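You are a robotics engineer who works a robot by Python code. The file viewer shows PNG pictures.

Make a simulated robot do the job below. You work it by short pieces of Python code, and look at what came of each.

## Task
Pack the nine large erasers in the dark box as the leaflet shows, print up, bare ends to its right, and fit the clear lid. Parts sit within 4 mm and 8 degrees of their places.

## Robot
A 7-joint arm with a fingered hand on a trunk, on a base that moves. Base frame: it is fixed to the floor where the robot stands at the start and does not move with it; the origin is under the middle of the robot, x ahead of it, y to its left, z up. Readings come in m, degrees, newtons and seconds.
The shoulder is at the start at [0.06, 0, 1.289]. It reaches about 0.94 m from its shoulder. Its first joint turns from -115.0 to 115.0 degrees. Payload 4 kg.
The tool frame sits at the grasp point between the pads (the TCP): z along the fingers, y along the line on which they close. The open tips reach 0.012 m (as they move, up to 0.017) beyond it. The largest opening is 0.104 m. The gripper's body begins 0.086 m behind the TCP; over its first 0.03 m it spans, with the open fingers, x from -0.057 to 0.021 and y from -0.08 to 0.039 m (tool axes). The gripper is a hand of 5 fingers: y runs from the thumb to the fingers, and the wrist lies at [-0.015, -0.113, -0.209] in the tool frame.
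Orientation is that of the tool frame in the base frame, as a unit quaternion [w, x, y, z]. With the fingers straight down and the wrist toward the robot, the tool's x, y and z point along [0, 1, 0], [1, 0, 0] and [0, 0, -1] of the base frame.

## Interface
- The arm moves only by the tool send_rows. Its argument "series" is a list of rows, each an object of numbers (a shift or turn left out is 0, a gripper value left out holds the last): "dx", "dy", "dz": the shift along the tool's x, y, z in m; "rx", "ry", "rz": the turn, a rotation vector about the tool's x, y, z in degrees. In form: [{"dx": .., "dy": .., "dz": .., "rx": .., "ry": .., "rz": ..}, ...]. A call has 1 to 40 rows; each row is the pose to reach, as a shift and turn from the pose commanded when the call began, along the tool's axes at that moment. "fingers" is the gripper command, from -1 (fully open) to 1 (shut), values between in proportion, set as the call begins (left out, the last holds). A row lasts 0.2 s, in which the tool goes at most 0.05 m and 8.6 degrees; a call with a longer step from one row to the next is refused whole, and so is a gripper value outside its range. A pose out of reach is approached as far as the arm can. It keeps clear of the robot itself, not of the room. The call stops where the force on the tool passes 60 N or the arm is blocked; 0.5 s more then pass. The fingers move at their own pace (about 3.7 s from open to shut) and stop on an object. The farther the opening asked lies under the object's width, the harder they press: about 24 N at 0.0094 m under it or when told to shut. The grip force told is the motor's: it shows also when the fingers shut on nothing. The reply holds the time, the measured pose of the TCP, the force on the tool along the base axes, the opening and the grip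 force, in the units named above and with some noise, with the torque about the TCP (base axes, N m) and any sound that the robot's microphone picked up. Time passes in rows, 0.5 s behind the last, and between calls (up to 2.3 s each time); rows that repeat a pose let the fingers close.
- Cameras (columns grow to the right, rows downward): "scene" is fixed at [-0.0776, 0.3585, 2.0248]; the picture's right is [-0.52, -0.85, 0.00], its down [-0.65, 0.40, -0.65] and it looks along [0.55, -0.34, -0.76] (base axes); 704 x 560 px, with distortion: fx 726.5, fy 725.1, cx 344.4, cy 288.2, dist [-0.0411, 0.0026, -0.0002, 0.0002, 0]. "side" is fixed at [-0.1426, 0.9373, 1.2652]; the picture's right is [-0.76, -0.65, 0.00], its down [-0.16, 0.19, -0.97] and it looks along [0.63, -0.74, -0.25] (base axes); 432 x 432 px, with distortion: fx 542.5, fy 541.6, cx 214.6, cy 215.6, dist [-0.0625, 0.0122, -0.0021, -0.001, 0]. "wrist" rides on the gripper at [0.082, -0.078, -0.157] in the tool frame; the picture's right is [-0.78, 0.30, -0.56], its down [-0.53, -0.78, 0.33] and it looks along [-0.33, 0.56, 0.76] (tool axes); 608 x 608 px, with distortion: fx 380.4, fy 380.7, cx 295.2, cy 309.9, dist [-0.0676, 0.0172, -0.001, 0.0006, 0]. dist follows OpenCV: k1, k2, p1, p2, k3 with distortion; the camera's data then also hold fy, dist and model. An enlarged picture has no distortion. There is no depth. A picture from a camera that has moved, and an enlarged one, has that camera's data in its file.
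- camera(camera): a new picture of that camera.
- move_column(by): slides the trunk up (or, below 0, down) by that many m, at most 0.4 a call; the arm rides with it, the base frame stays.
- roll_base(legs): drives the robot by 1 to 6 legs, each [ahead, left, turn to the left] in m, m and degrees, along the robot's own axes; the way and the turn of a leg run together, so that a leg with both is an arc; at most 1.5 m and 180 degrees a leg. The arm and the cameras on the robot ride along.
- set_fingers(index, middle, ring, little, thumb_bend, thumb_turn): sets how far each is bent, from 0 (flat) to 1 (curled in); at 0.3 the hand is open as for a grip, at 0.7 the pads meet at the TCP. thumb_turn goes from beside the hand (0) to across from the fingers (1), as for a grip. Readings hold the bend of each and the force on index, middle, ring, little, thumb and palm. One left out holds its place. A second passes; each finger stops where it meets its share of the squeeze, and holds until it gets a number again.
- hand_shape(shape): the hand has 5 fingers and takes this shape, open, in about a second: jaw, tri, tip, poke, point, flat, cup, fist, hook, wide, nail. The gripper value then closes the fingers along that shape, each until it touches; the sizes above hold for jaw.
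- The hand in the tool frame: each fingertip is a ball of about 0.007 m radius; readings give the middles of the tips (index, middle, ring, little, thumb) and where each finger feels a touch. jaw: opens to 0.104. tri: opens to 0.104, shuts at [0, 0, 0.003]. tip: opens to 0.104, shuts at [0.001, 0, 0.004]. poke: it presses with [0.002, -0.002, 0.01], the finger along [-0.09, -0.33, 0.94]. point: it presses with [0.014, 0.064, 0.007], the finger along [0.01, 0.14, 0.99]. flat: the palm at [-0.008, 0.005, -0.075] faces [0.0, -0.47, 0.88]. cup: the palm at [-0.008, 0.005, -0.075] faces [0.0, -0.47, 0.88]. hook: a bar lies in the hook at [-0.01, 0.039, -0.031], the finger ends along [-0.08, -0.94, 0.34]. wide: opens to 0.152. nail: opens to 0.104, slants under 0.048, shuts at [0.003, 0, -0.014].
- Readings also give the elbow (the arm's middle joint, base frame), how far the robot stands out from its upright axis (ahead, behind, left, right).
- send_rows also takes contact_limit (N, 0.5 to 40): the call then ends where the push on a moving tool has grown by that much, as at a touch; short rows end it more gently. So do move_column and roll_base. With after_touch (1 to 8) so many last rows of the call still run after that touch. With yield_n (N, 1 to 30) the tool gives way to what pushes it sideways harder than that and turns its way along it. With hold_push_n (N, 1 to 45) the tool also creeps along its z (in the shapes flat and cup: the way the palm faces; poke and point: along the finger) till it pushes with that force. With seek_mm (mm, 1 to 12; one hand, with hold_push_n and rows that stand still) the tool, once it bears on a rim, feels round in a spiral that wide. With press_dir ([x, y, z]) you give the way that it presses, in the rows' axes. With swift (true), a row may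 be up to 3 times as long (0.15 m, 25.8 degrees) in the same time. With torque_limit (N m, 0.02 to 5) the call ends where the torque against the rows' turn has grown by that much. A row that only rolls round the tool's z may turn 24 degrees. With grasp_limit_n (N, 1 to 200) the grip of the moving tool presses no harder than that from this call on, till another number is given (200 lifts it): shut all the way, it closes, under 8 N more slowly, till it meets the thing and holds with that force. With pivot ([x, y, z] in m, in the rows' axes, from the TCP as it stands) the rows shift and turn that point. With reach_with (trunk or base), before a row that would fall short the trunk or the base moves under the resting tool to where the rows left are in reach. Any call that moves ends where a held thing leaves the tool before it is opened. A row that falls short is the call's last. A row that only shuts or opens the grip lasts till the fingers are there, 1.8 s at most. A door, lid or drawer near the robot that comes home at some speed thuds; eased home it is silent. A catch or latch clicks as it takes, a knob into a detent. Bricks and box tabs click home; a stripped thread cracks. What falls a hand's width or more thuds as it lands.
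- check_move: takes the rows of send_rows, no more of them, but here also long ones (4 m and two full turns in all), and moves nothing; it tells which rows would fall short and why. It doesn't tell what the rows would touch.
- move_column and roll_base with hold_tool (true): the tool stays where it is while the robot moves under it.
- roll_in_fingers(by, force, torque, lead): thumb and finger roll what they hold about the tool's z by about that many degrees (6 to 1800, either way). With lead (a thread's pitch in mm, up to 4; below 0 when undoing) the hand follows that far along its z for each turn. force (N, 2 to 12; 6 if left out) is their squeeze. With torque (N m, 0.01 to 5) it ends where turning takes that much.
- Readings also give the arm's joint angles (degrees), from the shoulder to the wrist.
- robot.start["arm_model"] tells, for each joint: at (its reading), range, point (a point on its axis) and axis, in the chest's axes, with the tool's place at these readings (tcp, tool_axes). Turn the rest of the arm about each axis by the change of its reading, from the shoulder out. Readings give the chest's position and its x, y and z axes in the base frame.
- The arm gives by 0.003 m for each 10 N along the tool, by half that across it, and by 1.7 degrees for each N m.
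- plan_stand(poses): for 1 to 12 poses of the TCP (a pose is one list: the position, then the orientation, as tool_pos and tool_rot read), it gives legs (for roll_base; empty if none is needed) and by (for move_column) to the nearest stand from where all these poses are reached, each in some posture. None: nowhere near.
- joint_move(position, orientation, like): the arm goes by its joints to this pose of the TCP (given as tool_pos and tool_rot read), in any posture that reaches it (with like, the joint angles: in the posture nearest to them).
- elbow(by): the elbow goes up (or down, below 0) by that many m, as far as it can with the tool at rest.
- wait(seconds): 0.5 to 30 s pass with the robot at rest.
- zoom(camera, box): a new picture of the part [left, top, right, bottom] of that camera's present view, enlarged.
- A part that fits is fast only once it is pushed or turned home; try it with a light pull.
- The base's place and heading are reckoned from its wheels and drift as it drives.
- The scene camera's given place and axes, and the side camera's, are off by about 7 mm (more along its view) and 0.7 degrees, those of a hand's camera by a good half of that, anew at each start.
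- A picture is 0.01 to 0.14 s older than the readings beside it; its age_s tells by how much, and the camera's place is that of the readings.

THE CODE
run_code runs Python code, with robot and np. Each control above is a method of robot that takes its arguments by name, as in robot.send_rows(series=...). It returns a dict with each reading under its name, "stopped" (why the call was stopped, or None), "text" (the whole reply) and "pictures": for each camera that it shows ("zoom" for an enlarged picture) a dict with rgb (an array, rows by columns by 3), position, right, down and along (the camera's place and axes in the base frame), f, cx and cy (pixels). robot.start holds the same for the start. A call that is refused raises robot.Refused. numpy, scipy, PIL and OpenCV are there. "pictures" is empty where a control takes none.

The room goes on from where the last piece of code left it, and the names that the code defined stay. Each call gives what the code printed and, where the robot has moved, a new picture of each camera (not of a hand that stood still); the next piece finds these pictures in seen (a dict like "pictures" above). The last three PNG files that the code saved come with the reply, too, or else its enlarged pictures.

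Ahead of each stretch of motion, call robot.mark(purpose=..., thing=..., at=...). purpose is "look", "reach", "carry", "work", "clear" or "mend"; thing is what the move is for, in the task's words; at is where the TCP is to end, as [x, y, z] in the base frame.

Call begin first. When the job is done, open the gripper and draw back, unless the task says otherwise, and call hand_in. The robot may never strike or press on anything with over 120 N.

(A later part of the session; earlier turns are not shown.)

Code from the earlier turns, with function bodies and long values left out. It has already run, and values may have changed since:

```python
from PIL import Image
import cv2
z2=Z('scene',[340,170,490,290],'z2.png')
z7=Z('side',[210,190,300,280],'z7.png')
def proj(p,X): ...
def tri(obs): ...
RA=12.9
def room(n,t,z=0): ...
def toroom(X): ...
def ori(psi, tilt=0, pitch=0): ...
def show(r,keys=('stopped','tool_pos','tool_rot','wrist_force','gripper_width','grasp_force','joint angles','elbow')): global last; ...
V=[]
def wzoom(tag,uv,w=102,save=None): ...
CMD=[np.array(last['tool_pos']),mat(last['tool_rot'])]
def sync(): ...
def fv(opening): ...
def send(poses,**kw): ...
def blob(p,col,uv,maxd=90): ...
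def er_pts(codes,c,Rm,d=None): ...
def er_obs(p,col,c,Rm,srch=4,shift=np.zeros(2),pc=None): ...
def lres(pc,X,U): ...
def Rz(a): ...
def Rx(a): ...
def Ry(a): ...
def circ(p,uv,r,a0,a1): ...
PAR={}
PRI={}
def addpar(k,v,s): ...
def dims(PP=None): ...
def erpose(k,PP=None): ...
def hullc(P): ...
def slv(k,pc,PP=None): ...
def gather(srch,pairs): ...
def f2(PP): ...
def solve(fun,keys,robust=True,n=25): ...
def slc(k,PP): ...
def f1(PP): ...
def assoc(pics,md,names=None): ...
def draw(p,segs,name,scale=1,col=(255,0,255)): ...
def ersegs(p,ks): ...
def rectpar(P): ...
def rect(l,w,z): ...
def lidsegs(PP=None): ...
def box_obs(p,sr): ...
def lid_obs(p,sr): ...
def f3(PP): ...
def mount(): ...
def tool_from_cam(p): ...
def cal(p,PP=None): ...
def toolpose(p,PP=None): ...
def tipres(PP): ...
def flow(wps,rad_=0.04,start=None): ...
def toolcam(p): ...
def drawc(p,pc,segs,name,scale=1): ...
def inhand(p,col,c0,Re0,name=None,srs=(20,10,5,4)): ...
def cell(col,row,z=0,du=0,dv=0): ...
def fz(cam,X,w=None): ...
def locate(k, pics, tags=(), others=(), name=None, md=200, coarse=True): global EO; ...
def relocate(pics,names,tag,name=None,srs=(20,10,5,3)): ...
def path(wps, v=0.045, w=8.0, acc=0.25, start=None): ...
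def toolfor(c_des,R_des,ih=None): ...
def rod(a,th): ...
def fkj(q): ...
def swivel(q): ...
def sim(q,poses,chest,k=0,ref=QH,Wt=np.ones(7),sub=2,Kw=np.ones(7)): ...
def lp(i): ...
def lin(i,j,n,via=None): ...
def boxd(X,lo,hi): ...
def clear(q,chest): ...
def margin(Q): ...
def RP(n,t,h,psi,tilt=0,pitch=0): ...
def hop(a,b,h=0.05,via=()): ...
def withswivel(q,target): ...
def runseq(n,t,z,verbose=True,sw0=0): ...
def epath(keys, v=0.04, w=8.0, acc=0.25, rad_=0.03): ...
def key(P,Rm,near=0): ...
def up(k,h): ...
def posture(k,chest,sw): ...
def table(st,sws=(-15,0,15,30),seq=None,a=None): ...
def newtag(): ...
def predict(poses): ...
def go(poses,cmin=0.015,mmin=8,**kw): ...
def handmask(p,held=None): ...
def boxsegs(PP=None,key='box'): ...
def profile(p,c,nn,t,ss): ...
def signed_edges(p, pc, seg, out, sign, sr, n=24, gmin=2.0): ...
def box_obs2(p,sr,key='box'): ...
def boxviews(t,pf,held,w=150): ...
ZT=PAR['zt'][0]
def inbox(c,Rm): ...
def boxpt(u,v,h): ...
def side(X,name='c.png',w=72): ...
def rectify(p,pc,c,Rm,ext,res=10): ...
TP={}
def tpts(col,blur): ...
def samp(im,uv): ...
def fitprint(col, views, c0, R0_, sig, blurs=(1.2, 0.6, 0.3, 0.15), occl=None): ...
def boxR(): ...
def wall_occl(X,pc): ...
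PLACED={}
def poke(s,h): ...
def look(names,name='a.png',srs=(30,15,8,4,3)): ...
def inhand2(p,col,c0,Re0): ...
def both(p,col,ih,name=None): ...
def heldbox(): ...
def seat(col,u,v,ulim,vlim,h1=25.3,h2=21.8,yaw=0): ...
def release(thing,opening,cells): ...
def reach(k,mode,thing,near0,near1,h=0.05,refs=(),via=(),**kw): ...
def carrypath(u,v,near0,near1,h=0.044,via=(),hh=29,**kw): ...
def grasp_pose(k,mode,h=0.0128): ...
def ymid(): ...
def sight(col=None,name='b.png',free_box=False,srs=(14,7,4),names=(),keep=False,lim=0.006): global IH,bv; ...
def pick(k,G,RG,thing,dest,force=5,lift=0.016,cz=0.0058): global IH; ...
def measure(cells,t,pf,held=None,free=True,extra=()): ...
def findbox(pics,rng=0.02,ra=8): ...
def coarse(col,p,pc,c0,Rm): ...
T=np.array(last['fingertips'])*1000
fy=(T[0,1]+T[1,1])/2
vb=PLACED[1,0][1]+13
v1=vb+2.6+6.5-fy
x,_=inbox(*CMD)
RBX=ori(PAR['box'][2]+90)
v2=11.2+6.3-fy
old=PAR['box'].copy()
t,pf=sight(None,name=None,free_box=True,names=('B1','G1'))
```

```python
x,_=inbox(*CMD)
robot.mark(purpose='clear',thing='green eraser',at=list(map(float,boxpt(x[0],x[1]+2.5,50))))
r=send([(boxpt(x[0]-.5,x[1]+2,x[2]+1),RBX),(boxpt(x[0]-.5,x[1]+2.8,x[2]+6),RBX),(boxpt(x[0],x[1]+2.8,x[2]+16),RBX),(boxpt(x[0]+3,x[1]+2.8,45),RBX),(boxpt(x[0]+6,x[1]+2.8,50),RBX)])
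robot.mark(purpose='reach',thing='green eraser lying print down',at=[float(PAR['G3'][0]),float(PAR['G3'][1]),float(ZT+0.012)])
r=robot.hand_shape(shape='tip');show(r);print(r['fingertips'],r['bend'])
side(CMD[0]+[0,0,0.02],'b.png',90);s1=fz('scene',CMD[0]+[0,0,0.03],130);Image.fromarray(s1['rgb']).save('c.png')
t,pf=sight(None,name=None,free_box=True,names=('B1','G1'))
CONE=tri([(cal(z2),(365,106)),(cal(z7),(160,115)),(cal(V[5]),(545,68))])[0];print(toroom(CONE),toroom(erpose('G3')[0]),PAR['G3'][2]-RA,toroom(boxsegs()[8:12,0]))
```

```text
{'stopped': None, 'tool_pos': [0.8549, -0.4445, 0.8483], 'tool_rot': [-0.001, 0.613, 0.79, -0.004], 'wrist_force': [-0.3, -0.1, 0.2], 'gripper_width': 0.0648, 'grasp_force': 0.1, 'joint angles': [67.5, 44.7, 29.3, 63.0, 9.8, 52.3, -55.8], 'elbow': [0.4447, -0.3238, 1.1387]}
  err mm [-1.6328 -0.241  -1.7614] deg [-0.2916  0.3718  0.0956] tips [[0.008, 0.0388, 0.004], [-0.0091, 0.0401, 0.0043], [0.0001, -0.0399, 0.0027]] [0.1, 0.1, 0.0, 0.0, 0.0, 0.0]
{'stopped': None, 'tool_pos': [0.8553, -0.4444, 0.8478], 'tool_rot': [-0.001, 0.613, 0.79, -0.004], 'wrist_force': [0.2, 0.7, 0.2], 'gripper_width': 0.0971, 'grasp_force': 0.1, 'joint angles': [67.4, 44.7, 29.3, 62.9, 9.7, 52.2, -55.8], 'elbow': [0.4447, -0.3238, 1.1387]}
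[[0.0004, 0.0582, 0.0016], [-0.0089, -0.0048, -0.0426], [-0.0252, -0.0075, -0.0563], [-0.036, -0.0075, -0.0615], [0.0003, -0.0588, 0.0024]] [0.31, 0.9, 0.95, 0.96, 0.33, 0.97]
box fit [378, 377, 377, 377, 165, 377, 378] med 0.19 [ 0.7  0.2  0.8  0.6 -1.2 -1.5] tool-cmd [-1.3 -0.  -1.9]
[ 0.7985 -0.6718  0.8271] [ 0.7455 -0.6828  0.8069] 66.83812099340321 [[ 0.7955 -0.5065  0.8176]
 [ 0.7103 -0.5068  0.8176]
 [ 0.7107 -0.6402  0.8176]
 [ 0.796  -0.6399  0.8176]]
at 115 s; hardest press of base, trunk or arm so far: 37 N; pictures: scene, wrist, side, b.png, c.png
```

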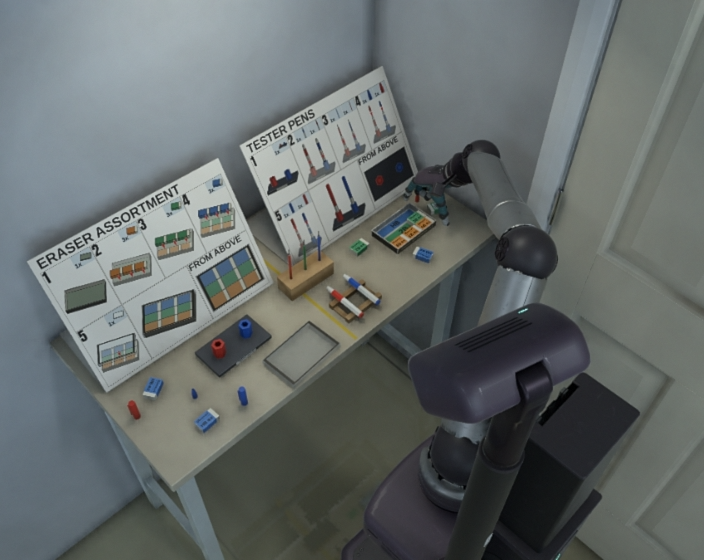

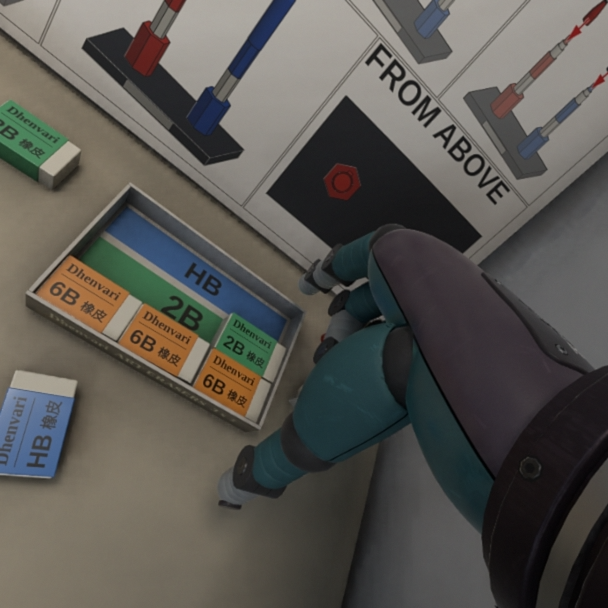

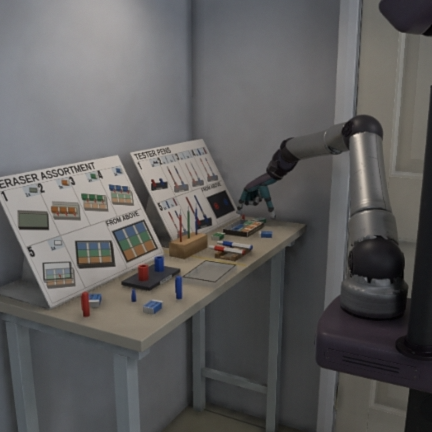

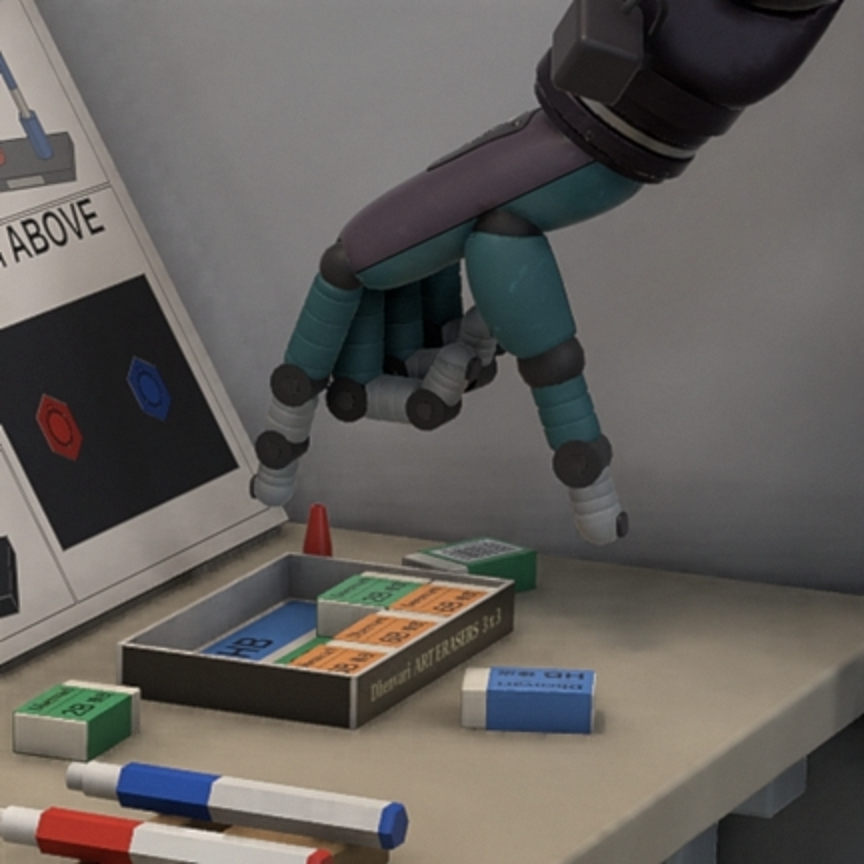

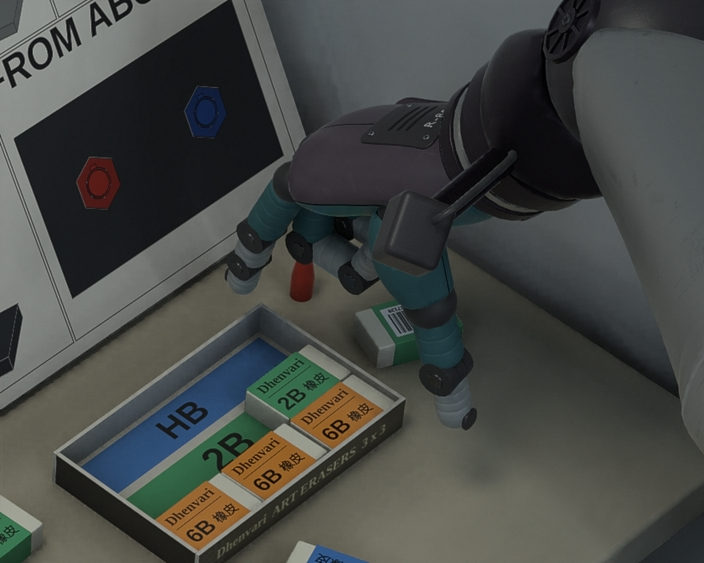

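```python
x3,y3,a3=PAR['G3'];R3=ori(a3-180,-30,0);PZ=np.array([0,0,0.003])
G3p=np.array([x3,y3,ZT+0.0093])+R3@[0,0.002,0]-R3@PZ
k0=key(*CMD);k1=key(G3p+[0,0,0.024],R3,near=-113)
r=go(epath([k0,up(k1,0.052),k1],w=8.5,acc=0.25,rad_=0.015),fingers=fv(0.050))
t,pf,med=look(['G3'],name='b.png');side(G3p+[0,0,0.02]);s1=fz('scene',G3p+[0,0,0.02]);Image.fromarray(s1['rgb']).save('a.png')
```

```text
model: rows 18 clear (0.024, 'frame-fore') margin (45, 1) swivel -21 -> 33 min -21 [ 13.  47. -46.  76.   5.  29.  83.]
check: every row is in reach
{'stopped': None, 'tool_pos': [0.8778, -0.4983, 0.839], 'tool_rot': [0.022, 0.962, -0.083, 0.259], 'wrist_force': [0.8, 0.1, -0.2], 'gripper_width': 0.0497, 'grasp_force': 0.0, 'joint angles': [12.2, 46.7, -46.7, 76.9, 5.7, 28.8, 82.5], 'elbow': [0.5575, -0.1207, 1.1298]}
  err mm [0.4974 2.504  3.0405] deg [ 0.0142 -0.1383  0.4097] tips [[-0.0002, 0.0316, 0.0033], [-0.0088, -0.0034, -0.0477], [-0.0001, -0.0331, 0.0033]] [0.0, 0.0, 0.1, 0.1, 0.1, 0.1]
look [('G3', 17)] med 0.12 [ 3.  -2.7  1.5 -0.1 -0.2 -2.4] tool-cmd [ 3.9 -0.3  4.3]
at 121 s; hardest press of base, trunk or arm so far: 37 N; pictures: scene, wrist, side, b.png, c.png, a.png
```

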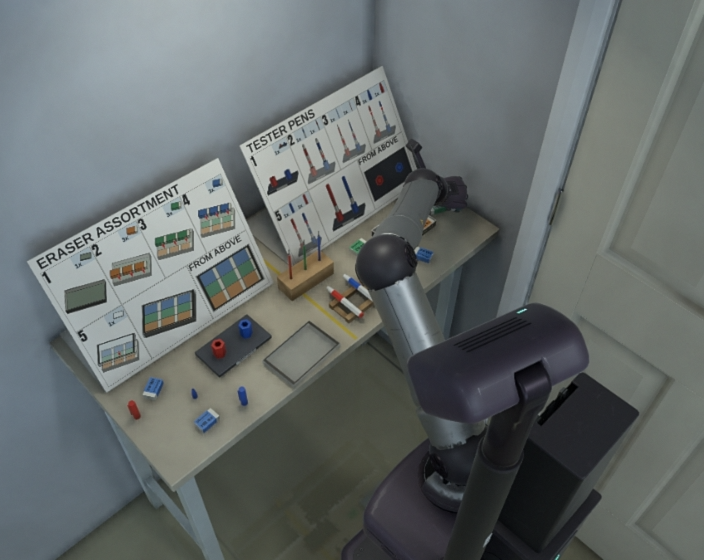

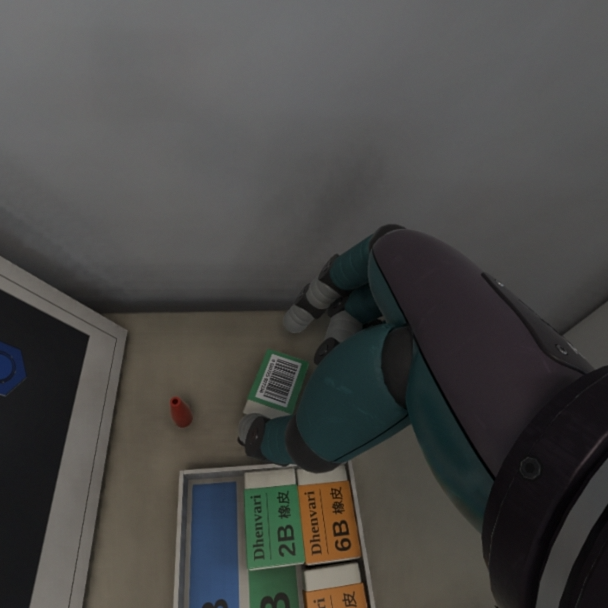

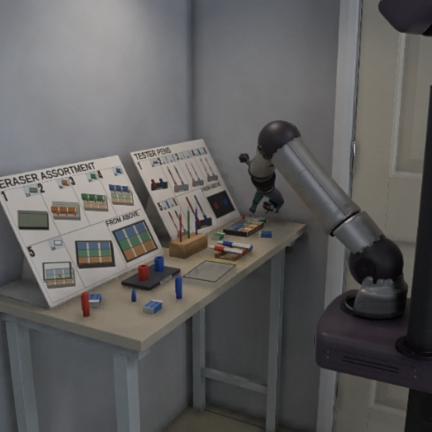

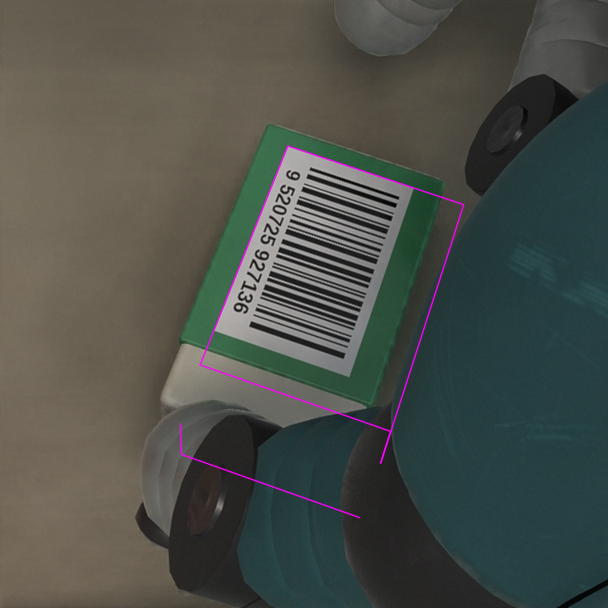

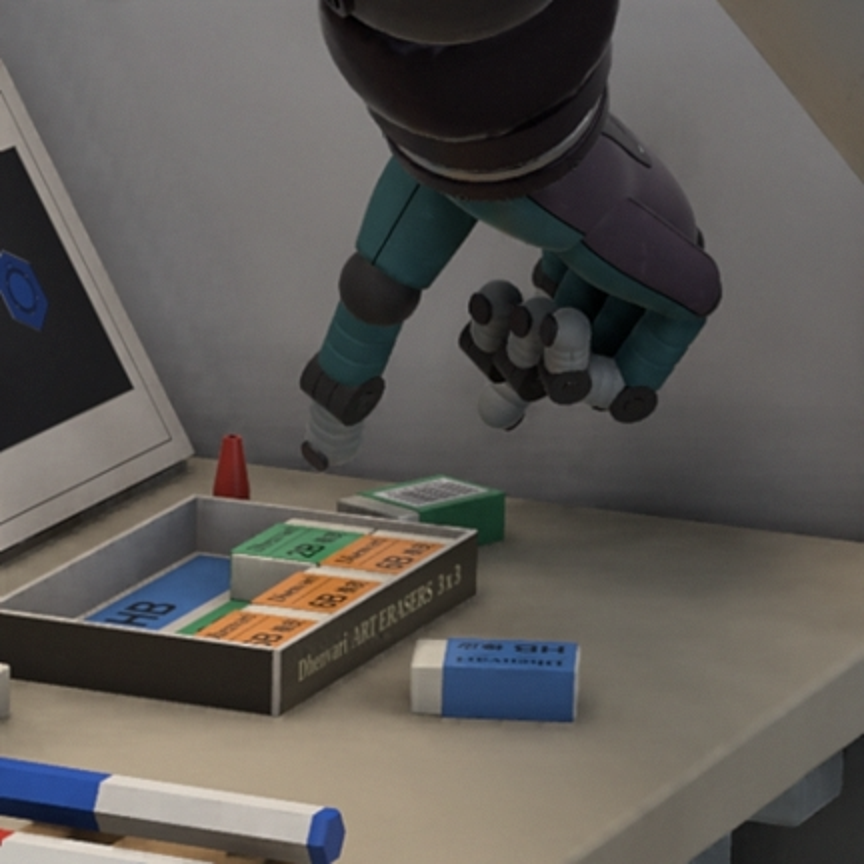

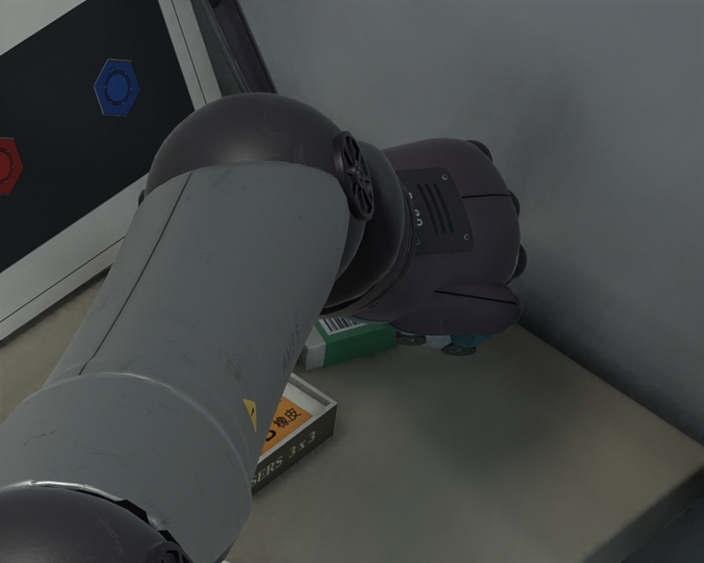

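```python
sync();t,pf=sight(None,name=None)
p=wzoom(t,proj(cal(pf),erpose('G3')[0])[0],140);p['mask']=handmask(p);old=PAR['G3'].copy();PRI['G3']=old.copy()
for sr in (9,5,3):
    (_,_,C,U),=gather(sr,[(p,'G3')]);m=p['mask'][U[:,1].astype(int),U[:,0].astype(int)]==0
    r_,_=solve(lambda PP:lres(cal(p,PP),er_pts(C[m],*erpose('G3',PP),dims()),U[m]),['G3'])
print(PAR['G3']-old,len(r_),np.median(np.abs(r_)));drawc(p,cal(p),ersegs(p,['G3']),'a.png')
x3,y3,a3=PAR['G3'];R3=ori(a3-180,-30,0);G3p=np.array([x3,y3,ZT+0.0095])+R3@[0,0.002,0]-R3@PZ
if len(r_)>25 and np.median(np.abs(r_))<1:
    r=send(path([(G3p+[0,0,0.014],R3)],v=0.009,acc=0.5));t,pf=sight(None,name=None)
    d=R3.T@(CMD[0]-G3p);print(d)
    if abs(d[1])<0.0015:
        r=send(path([(G3p,R3)],v=0.007,acc=0.5));t,pf=sight(None,name=None);print(last.get('touch'));side(G3p+[0,0,0.02]);wzoom(t,(278,390),170,'b.png')
```

```text
box fit [141, 141, 141, 141, 141, 103, 141] med 0.2 [-0.1 -0.5 -0.2  0.4 -0.3 -1.7] tool-cmd [ 0.3 -0.6 -0.4]
[0.     0.     0.3078] 23 0.13114871002136397
at 121 s; hardest press of base, trunk or arm so far: 37 N; pictures: a.png
```

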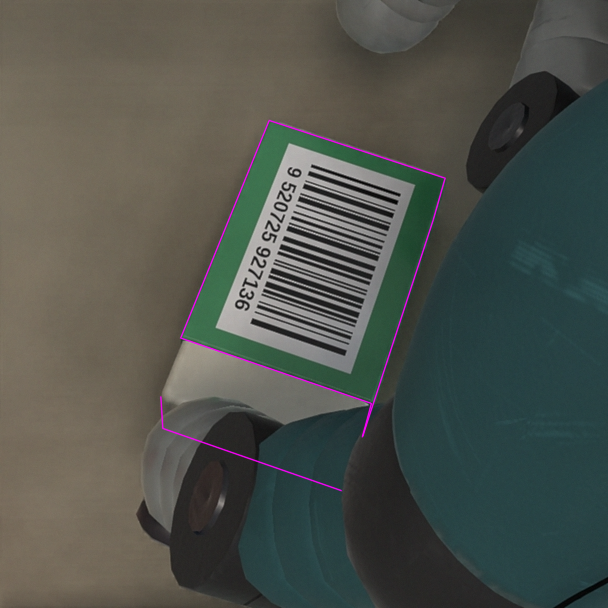

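```python
r=send(path([(G3p+[0,0,0.015],R3)],v=0.009,acc=0.5));t,pf=sight(None,name=None)
d=R3.T@(CMD[0]-G3p);print(d)
if abs(d[1])<0.0018:
    r=send(path([(G3p,R3)],v=0.007,acc=0.5));print(last.get('touch'));t,pf=sight(None,name=None);print((CMD[0]-G3p)*1000);side(G3p+[0,0,0.02]);wzoom(t,(278,390),170,'b.png')
```

```text
{'stopped': None, 'tool_pos': [0.8764, -0.5034, 0.826], 'tool_rot': [0.022, 0.962, -0.083, 0.259], 'wrist_force': [0.2, -0.6, -0.2], 'gripper_width': 0.0497, 'grasp_force': 0.0, 'joint angles': [12.9, 47.8, -46.1, 77.1, 6.1, 27.5, 82.5], 'elbow': [0.5637, -0.1243, 1.1232]}
  err mm [-0.9341 -2.6204 -1.1595] deg [ 0.0146 -0.1383  0.1019] tips [[-0.0002, 0.0316, 0.0033], [-0.0088, -0.0034, -0.0477], [-0.0001, -0.0331, 0.0033]] [0.1, 0.0, 0.1, 0.1, 0.0, 0.0]
box fit [143, 84, 143, 143, 82, 84, 142] med 0.19 [ 0.4  0.2  0.5 -0.1  0.1 -1.3] tool-cmd [ 0.7 -1.9 -0.7]
[ 0.0081  0.0018 -0.0119]
{'stopped': None, 'tool_pos': [0.8757, -0.5014, 0.812], 'tool_rot': [0.022, 0.962, -0.084, 0.259], 'wrist_force': [0.8, 1.0, 2.3], 'gripper_width': 0.0496, 'grasp_force': 0.1, 'joint angles': [12.5, 48.7, -46.1, 78.4, 6.4, 25.7, 83.1], 'elbow': [0.5673, -0.1274, 1.1203]}
  err mm [-1.6341 -0.6204 -0.1595] deg [ 0.0441 -0.1408 -0.0084] tips [[-0.0002, 0.0316, 0.0033], [-0.0088, -0.0034, -0.0477], [0.0012, -0.0325, 0.0034]] [1.2, 0.0, 0.1, 0.0, 2.2, 0.0]
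[[-0.0053, 0.0341, 0.0107], None, None, None, [-0.0048, -0.0375, 0.0081]]
box fit [112, 112, 112, 112, 47, 112, 112] med 0.27 [ 0.   0.3  0.5  0.1 -0.1 -1.3] tool-cmd [-0.4  0.3  0.5]
[-0.4475  0.3015  0.4947]
at 123 s; hardest press of base, trunk or arm so far: 37 N; pictures: scene, wrist, side, c.png, b.png
```

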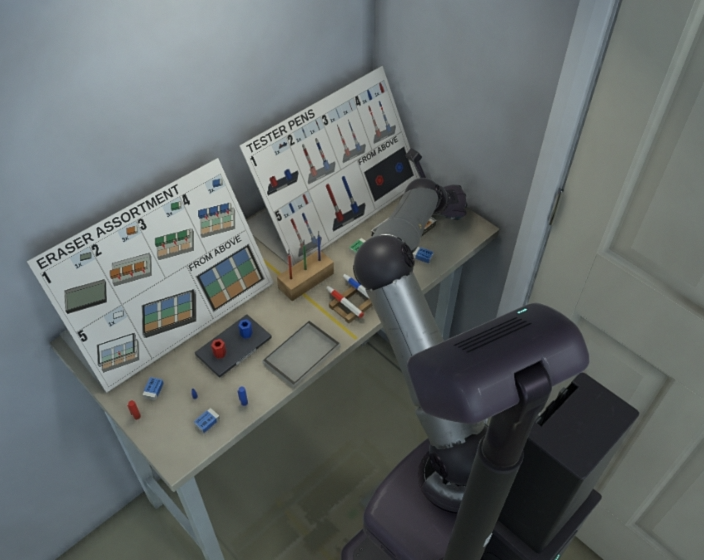

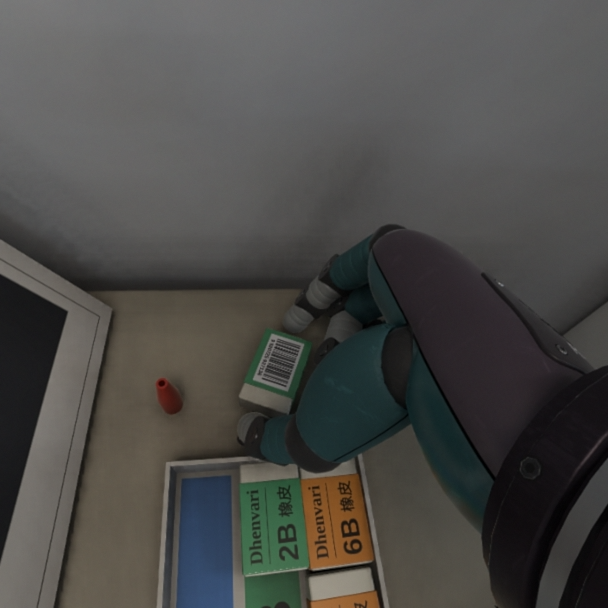

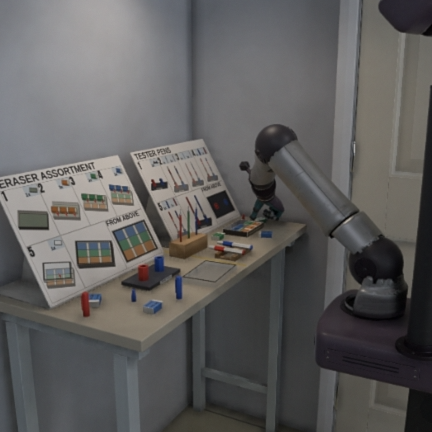

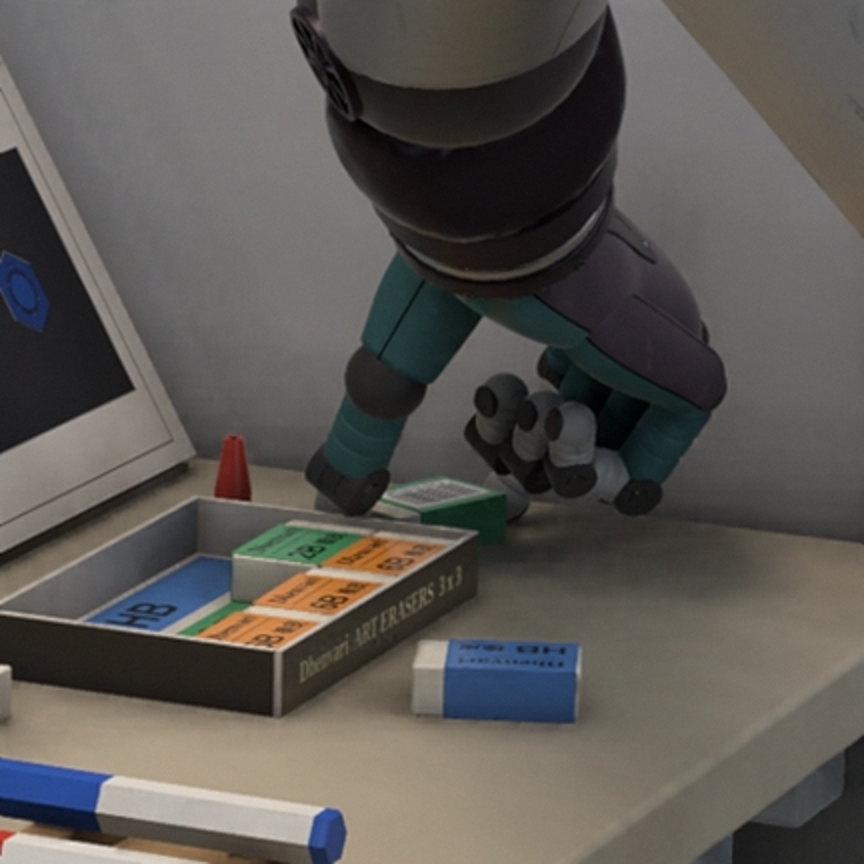

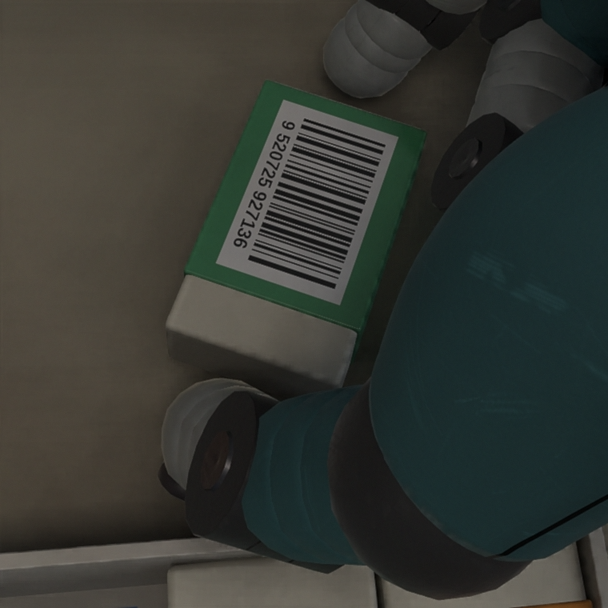

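```python
Pg=CMD[0]+[0,0,0.0004]
r=send([(Pg,R3)]*2,fingers=1,grasp_limit_n=4);print(r.get('touch'))
if r['grasp_force']<2.8: r=send([tuple(CMD)]*2)
robot.mark(purpose='carry',thing='green eraser lying print down',at=list(map(float,room(0.645,-0.665,ZT+0.016))))
r=send(path([(Pg+[0,0,0.014],R3)],v=0.007,acc=0.5));print(r.get('touch'))
c,Re=erpose('G3');c0=R3.T@(c-Pg);c0[1]=ymid();print(c0)
t=newtag();p=wzoom(t,(278,378),140);IH=inhand(p,'G',c0,R3.T@Re,'a.png',srs=(12,7,4,3));side(G3p+[0,0,0.02]);
```

```text
{'stopped': None, 'tool_pos': [0.878, -0.4991, 0.8127], 'tool_rot': [0.022, 0.962, -0.084, 0.259], 'wrist_force': [0.4, 0.3, 2.6], 'gripper_width': 0.0376, 'grasp_force': 3.7, 'joint angles': [12.5, 48.8, -46.1, 78.2, 6.4, 25.8, 83.1], 'elbow': [0.5686, -0.124, 1.1222]}
  err mm [ 1.1135  1.3781 -0.3541] deg [ 0.0441 -0.1408 -0.0084] tips [[0.0005, 0.025, 0.004], [-0.0088, -0.0034, -0.0477], [0.0011, -0.0298, 0.0029]] [2.8, 0.0, 0.0, 0.0, 4.7, 0.0]
[[0.0004, 0.0208, 0.0041], None, None, None, [-0.0028, -0.0269, 0.0071]]
{'stopped': None, 'tool_pos': [0.8785, -0.5003, 0.8245], 'tool_rot': [0.022, 0.962, -0.084, 0.259], 'wrist_force': [-0.3, -0.7, 0.0], 'gripper_width': 0.0369, 'grasp_force': 3.1, 'joint angles': [12.6, 47.9, -46.3, 77.3, 6.2, 27.4, 82.6], 'elbow': [0.561, -0.1229, 1.1226]}
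  err mm [ 1.6135  0.1781 -2.5541] deg [ 0.0441 -0.1408 -0.0084] tips [[0.0005, 0.025, 0.004], [-0.0084, -0.003, -0.0533], [-0.0001, -0.0281, 0.0028]] [3.8, 0.0, 0.1, 0.0, 3.7, 0.0]
[[0.0002, 0.0202, 0.0038], None, None, None, [0.0005, -0.0217, 0.0028]]
[-0.0013 -0.0015  0.0063]
in hand mm [-2.2  -1.18  5.89] rot [-0.74 -1.27  0.25] n 52 med 0.33 sd [0.17 0.2  0.35] [0.29 0.34 0.17]
at 125 s; hardest press of base, trunk or arm so far: 37 N; pictures: scene, wrist, side, a.png, c.png
```

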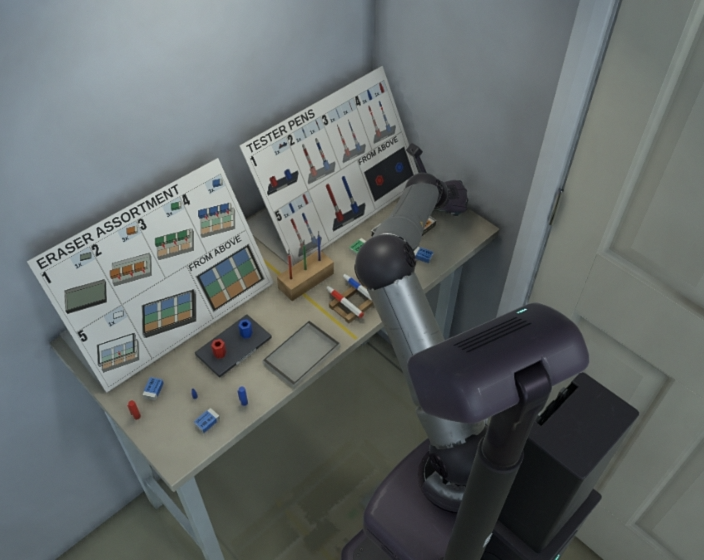

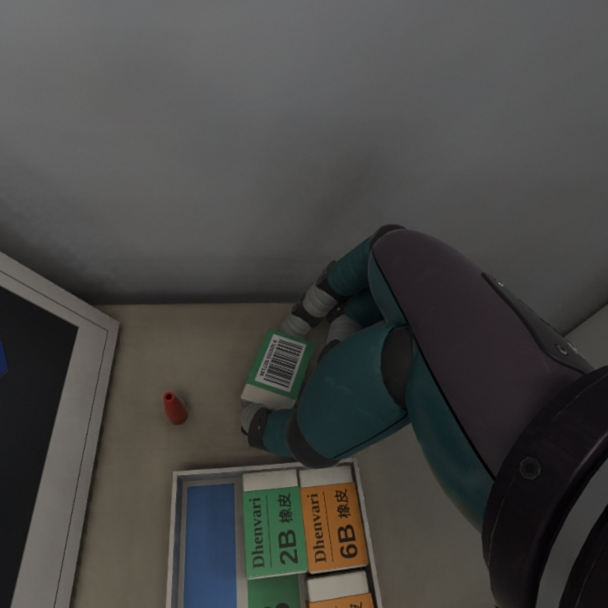

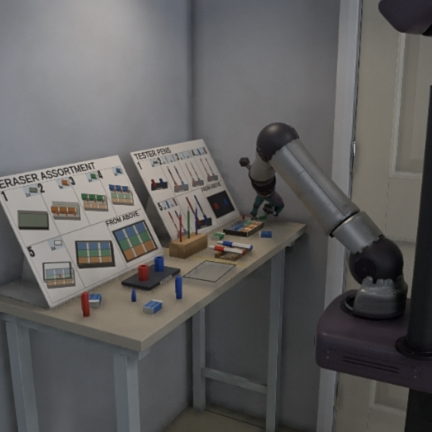

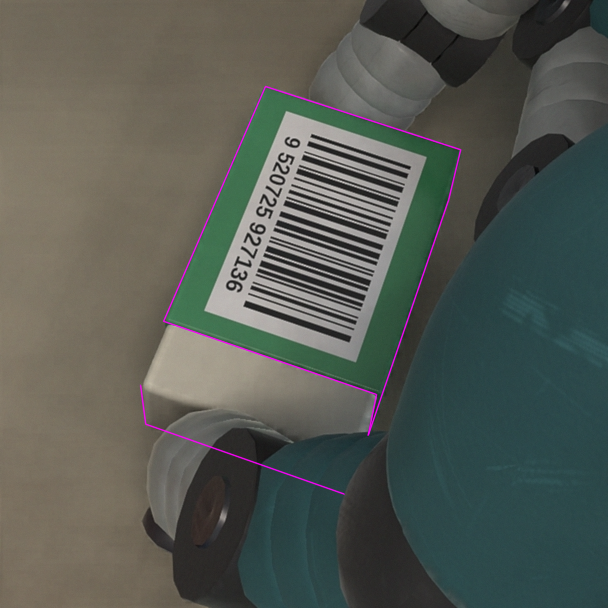

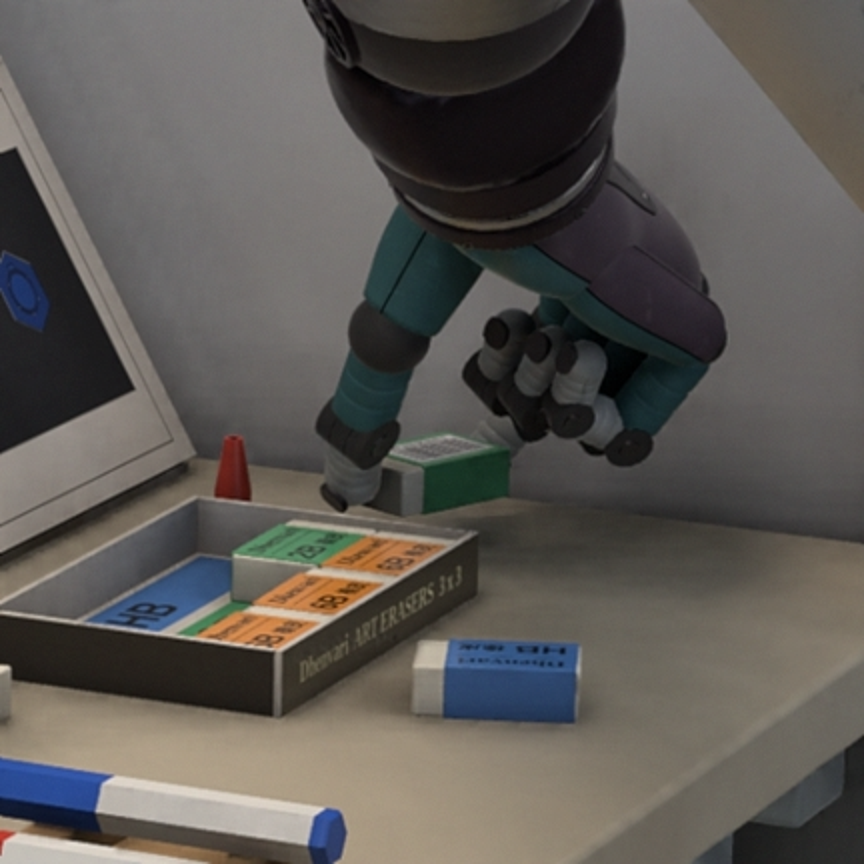

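```python
P,Rm=toolpose(V[-1]);CMD[0]=(CMD[0]+2*P)/3
k0=key(*CMD,near=-113);k1=np.array([0.648,-0.668,0.025,-50,50,0]);print(k0)
km=k0+(k1-k0)*0.12;km[0]=k0[0]-0.03;km[1]=k0[1]-0.002;km[2]=0.036
ps=epath([k0,km,up(k1,0.034),k1],v=0.02,w=7,acc=0.2,rad_=0.01)
r=go(ps)
t=newtag();p=wzoom(t,(278,378),140);IH=inhand(p,'G',*IH,'a.png',srs=(12,7,4,3));side(room(0.66,-0.58,ZT+0.04),w=110)
P,Rm=toolpose(p);print(toroom(P+Rm@IH[0]),toroom((Rm@IH[1]).T))
```

```text
[   0.7439   -0.6838    0.0256 -112.854   -30.       -0.    ]
model: rows 19 clear (0.039, 'table-cam') margin (61, 2) swivel 33 -> 33 min 24 [  6.  48. -46.  84. -36.  33.  27.]
check: every row is in reach
{'stopped': None, 'tool_pos': [0.7796, -0.5068, 0.8257], 'tool_rot': [0.189, 0.81, 0.406, -0.378], 'wrist_force': [0.2, 0.7, -0.2], 'gripper_width': 0.0369, 'grasp_force': 3.5, 'joint angles': [6.1, 47.1, -45.5, 84.2, -37.5, 32.7, 28.1], 'elbow': [0.5581, -0.0957, 1.1291]}
  err mm [-1.1763 -0.3256  0.6386] deg [0.0164 0.0419 0.323 ] tips [[0.0005, 0.025, 0.004], [-0.0084, -0.003, -0.0533], [0.0016, -0.0279, 0.0031]] [3.7, 0.1, 0.0, 0.0, 3.7, 0.0]
in hand mm [-2.23 -1.17  5.93] rot [ 0.07 -0.07  0.09] n 47 med 0.45 sd [0.14 0.17 0.3 ] [0.27 0.32 0.15]
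[ 0.6417 -0.671   0.8237] [[-0.6503  0.7596 -0.0121]
 [-0.1214 -0.0882  0.9887]
 [ 0.7499  0.6444  0.1496]]
at 129 s; hardest press of base, trunk or arm so far: 37 N; pictures: scene, wrist, side, a.png, c.png
```

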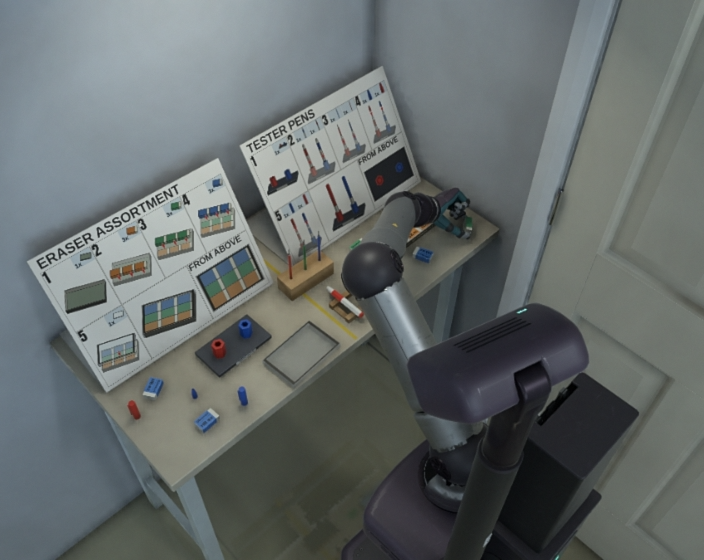

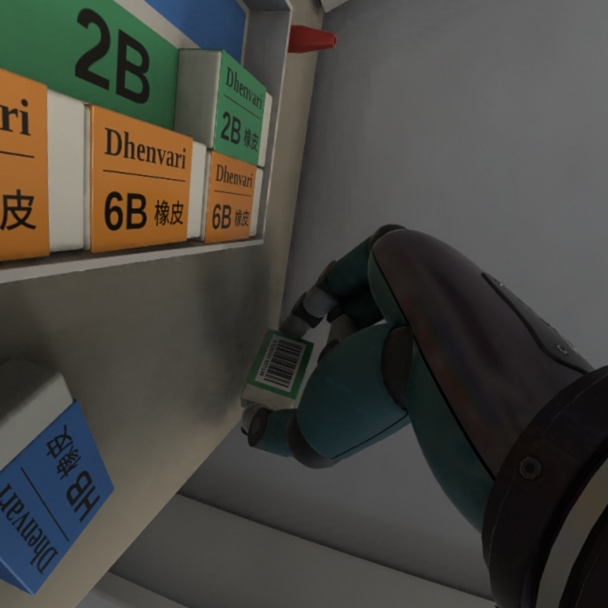

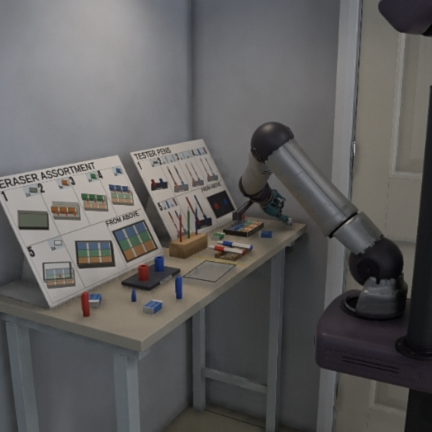

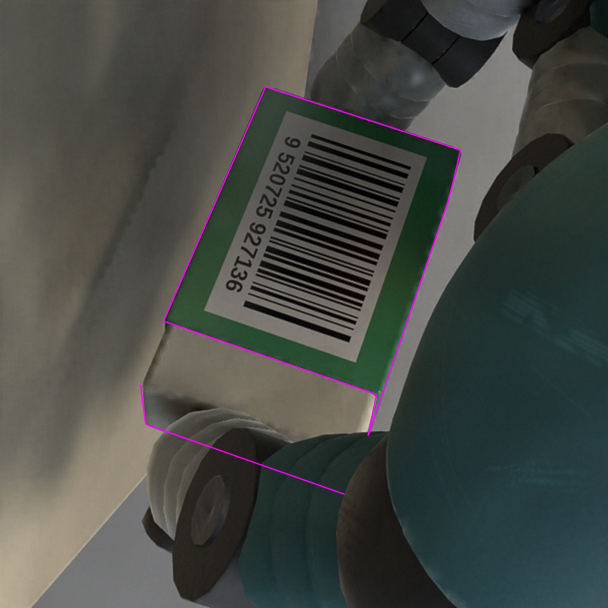

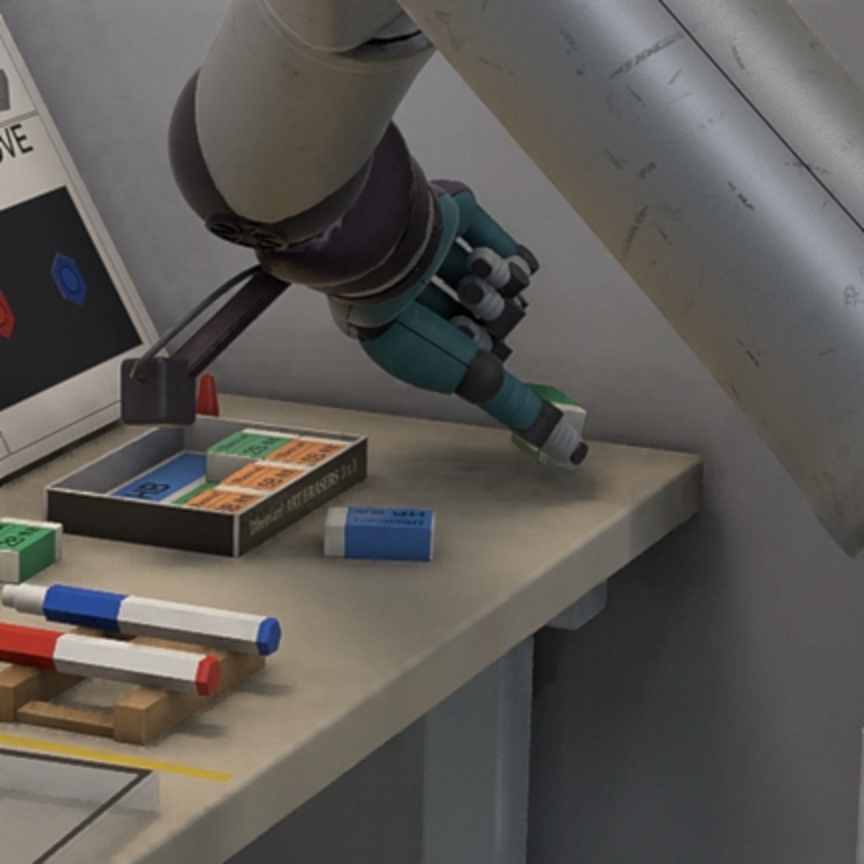

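```python
CMD[0]=(CMD[0]+2*P)/3
Rn=ori(-50+RA,52.5,0);ce=CMD[0]+CMD[1]@IH[0];ce[2]=ZT+0.0134;ce[:2]+=room(0.002,0)[:2]
r=go(path([(ce-Rn@IH[0],Rn)],v=0.005,w=2,acc=0.5),cmin=0.012)
robot.mark(purpose='clear',thing='green eraser standing on its edge',at=list(map(float,CMD[0]+[0,0,0.03])))
r=send([tuple(CMD)],fingers=fv(0.052))
side(room(0.66,-0.62,ZT+0.03),w=80);
```

```text
model: rows 4 clear (0.021, 'table-cam') margin (66, 2) swivel 32 -> 34 min 32 [  5.  50. -47.  84. -38.  33.  30.]
check: every row is in reach
{'stopped': None, 'tool_pos': [0.7833, -0.5045, 0.8157], 'tool_rot': [0.198, 0.802, 0.4, -0.397], 'wrist_force': [0.3, 0.0, -0.9], 'gripper_width': 0.0369, 'grasp_force': 3.7, 'joint angles': [4.6, 49.8, -46.9, 83.8, -38.5, 33.0, 30.1], 'elbow': [0.5674, -0.0862, 1.111]}
  err mm [1.1539 1.6372 0.398 ] deg [-0.1368  0.1038  0.1155] tips [[0.0005, 0.025, 0.004], [-0.0084, -0.003, -0.0533], [0.0016, -0.0279, 0.0031]] [3.7, 0.0, 0.0, 0.0, 3.7, 0.0]
{'stopped': None, 'tool_pos': [0.7815, -0.5065, 0.8164], 'tool_rot': [0.2, 0.802, 0.4, -0.396], 'wrist_force': [-0.9, 0.6, -0.1], 'gripper_width': 0.0532, 'grasp_force': 0.1, 'joint angles': [4.6, 50.0, -47.0, 83.9, -38.6, 32.9, 30.2], 'elbow': [0.5651, -0.0833, 1.1137]}
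  err mm [-0.6461 -0.3628  1.098 ] deg [-0.2751 -0.0797  0.2288] tips [[-0.0007, 0.0329, 0.0039], [-0.0096, -0.0035, -0.0482], [0.0003, -0.0352, 0.0033]] [0.0, 0.0, 0.1, 0.1, 0.1, 0.0]
at 132 s; hardest press of base, trunk or arm so far: 37 N; pictures: scene, wrist, side, c.png
```

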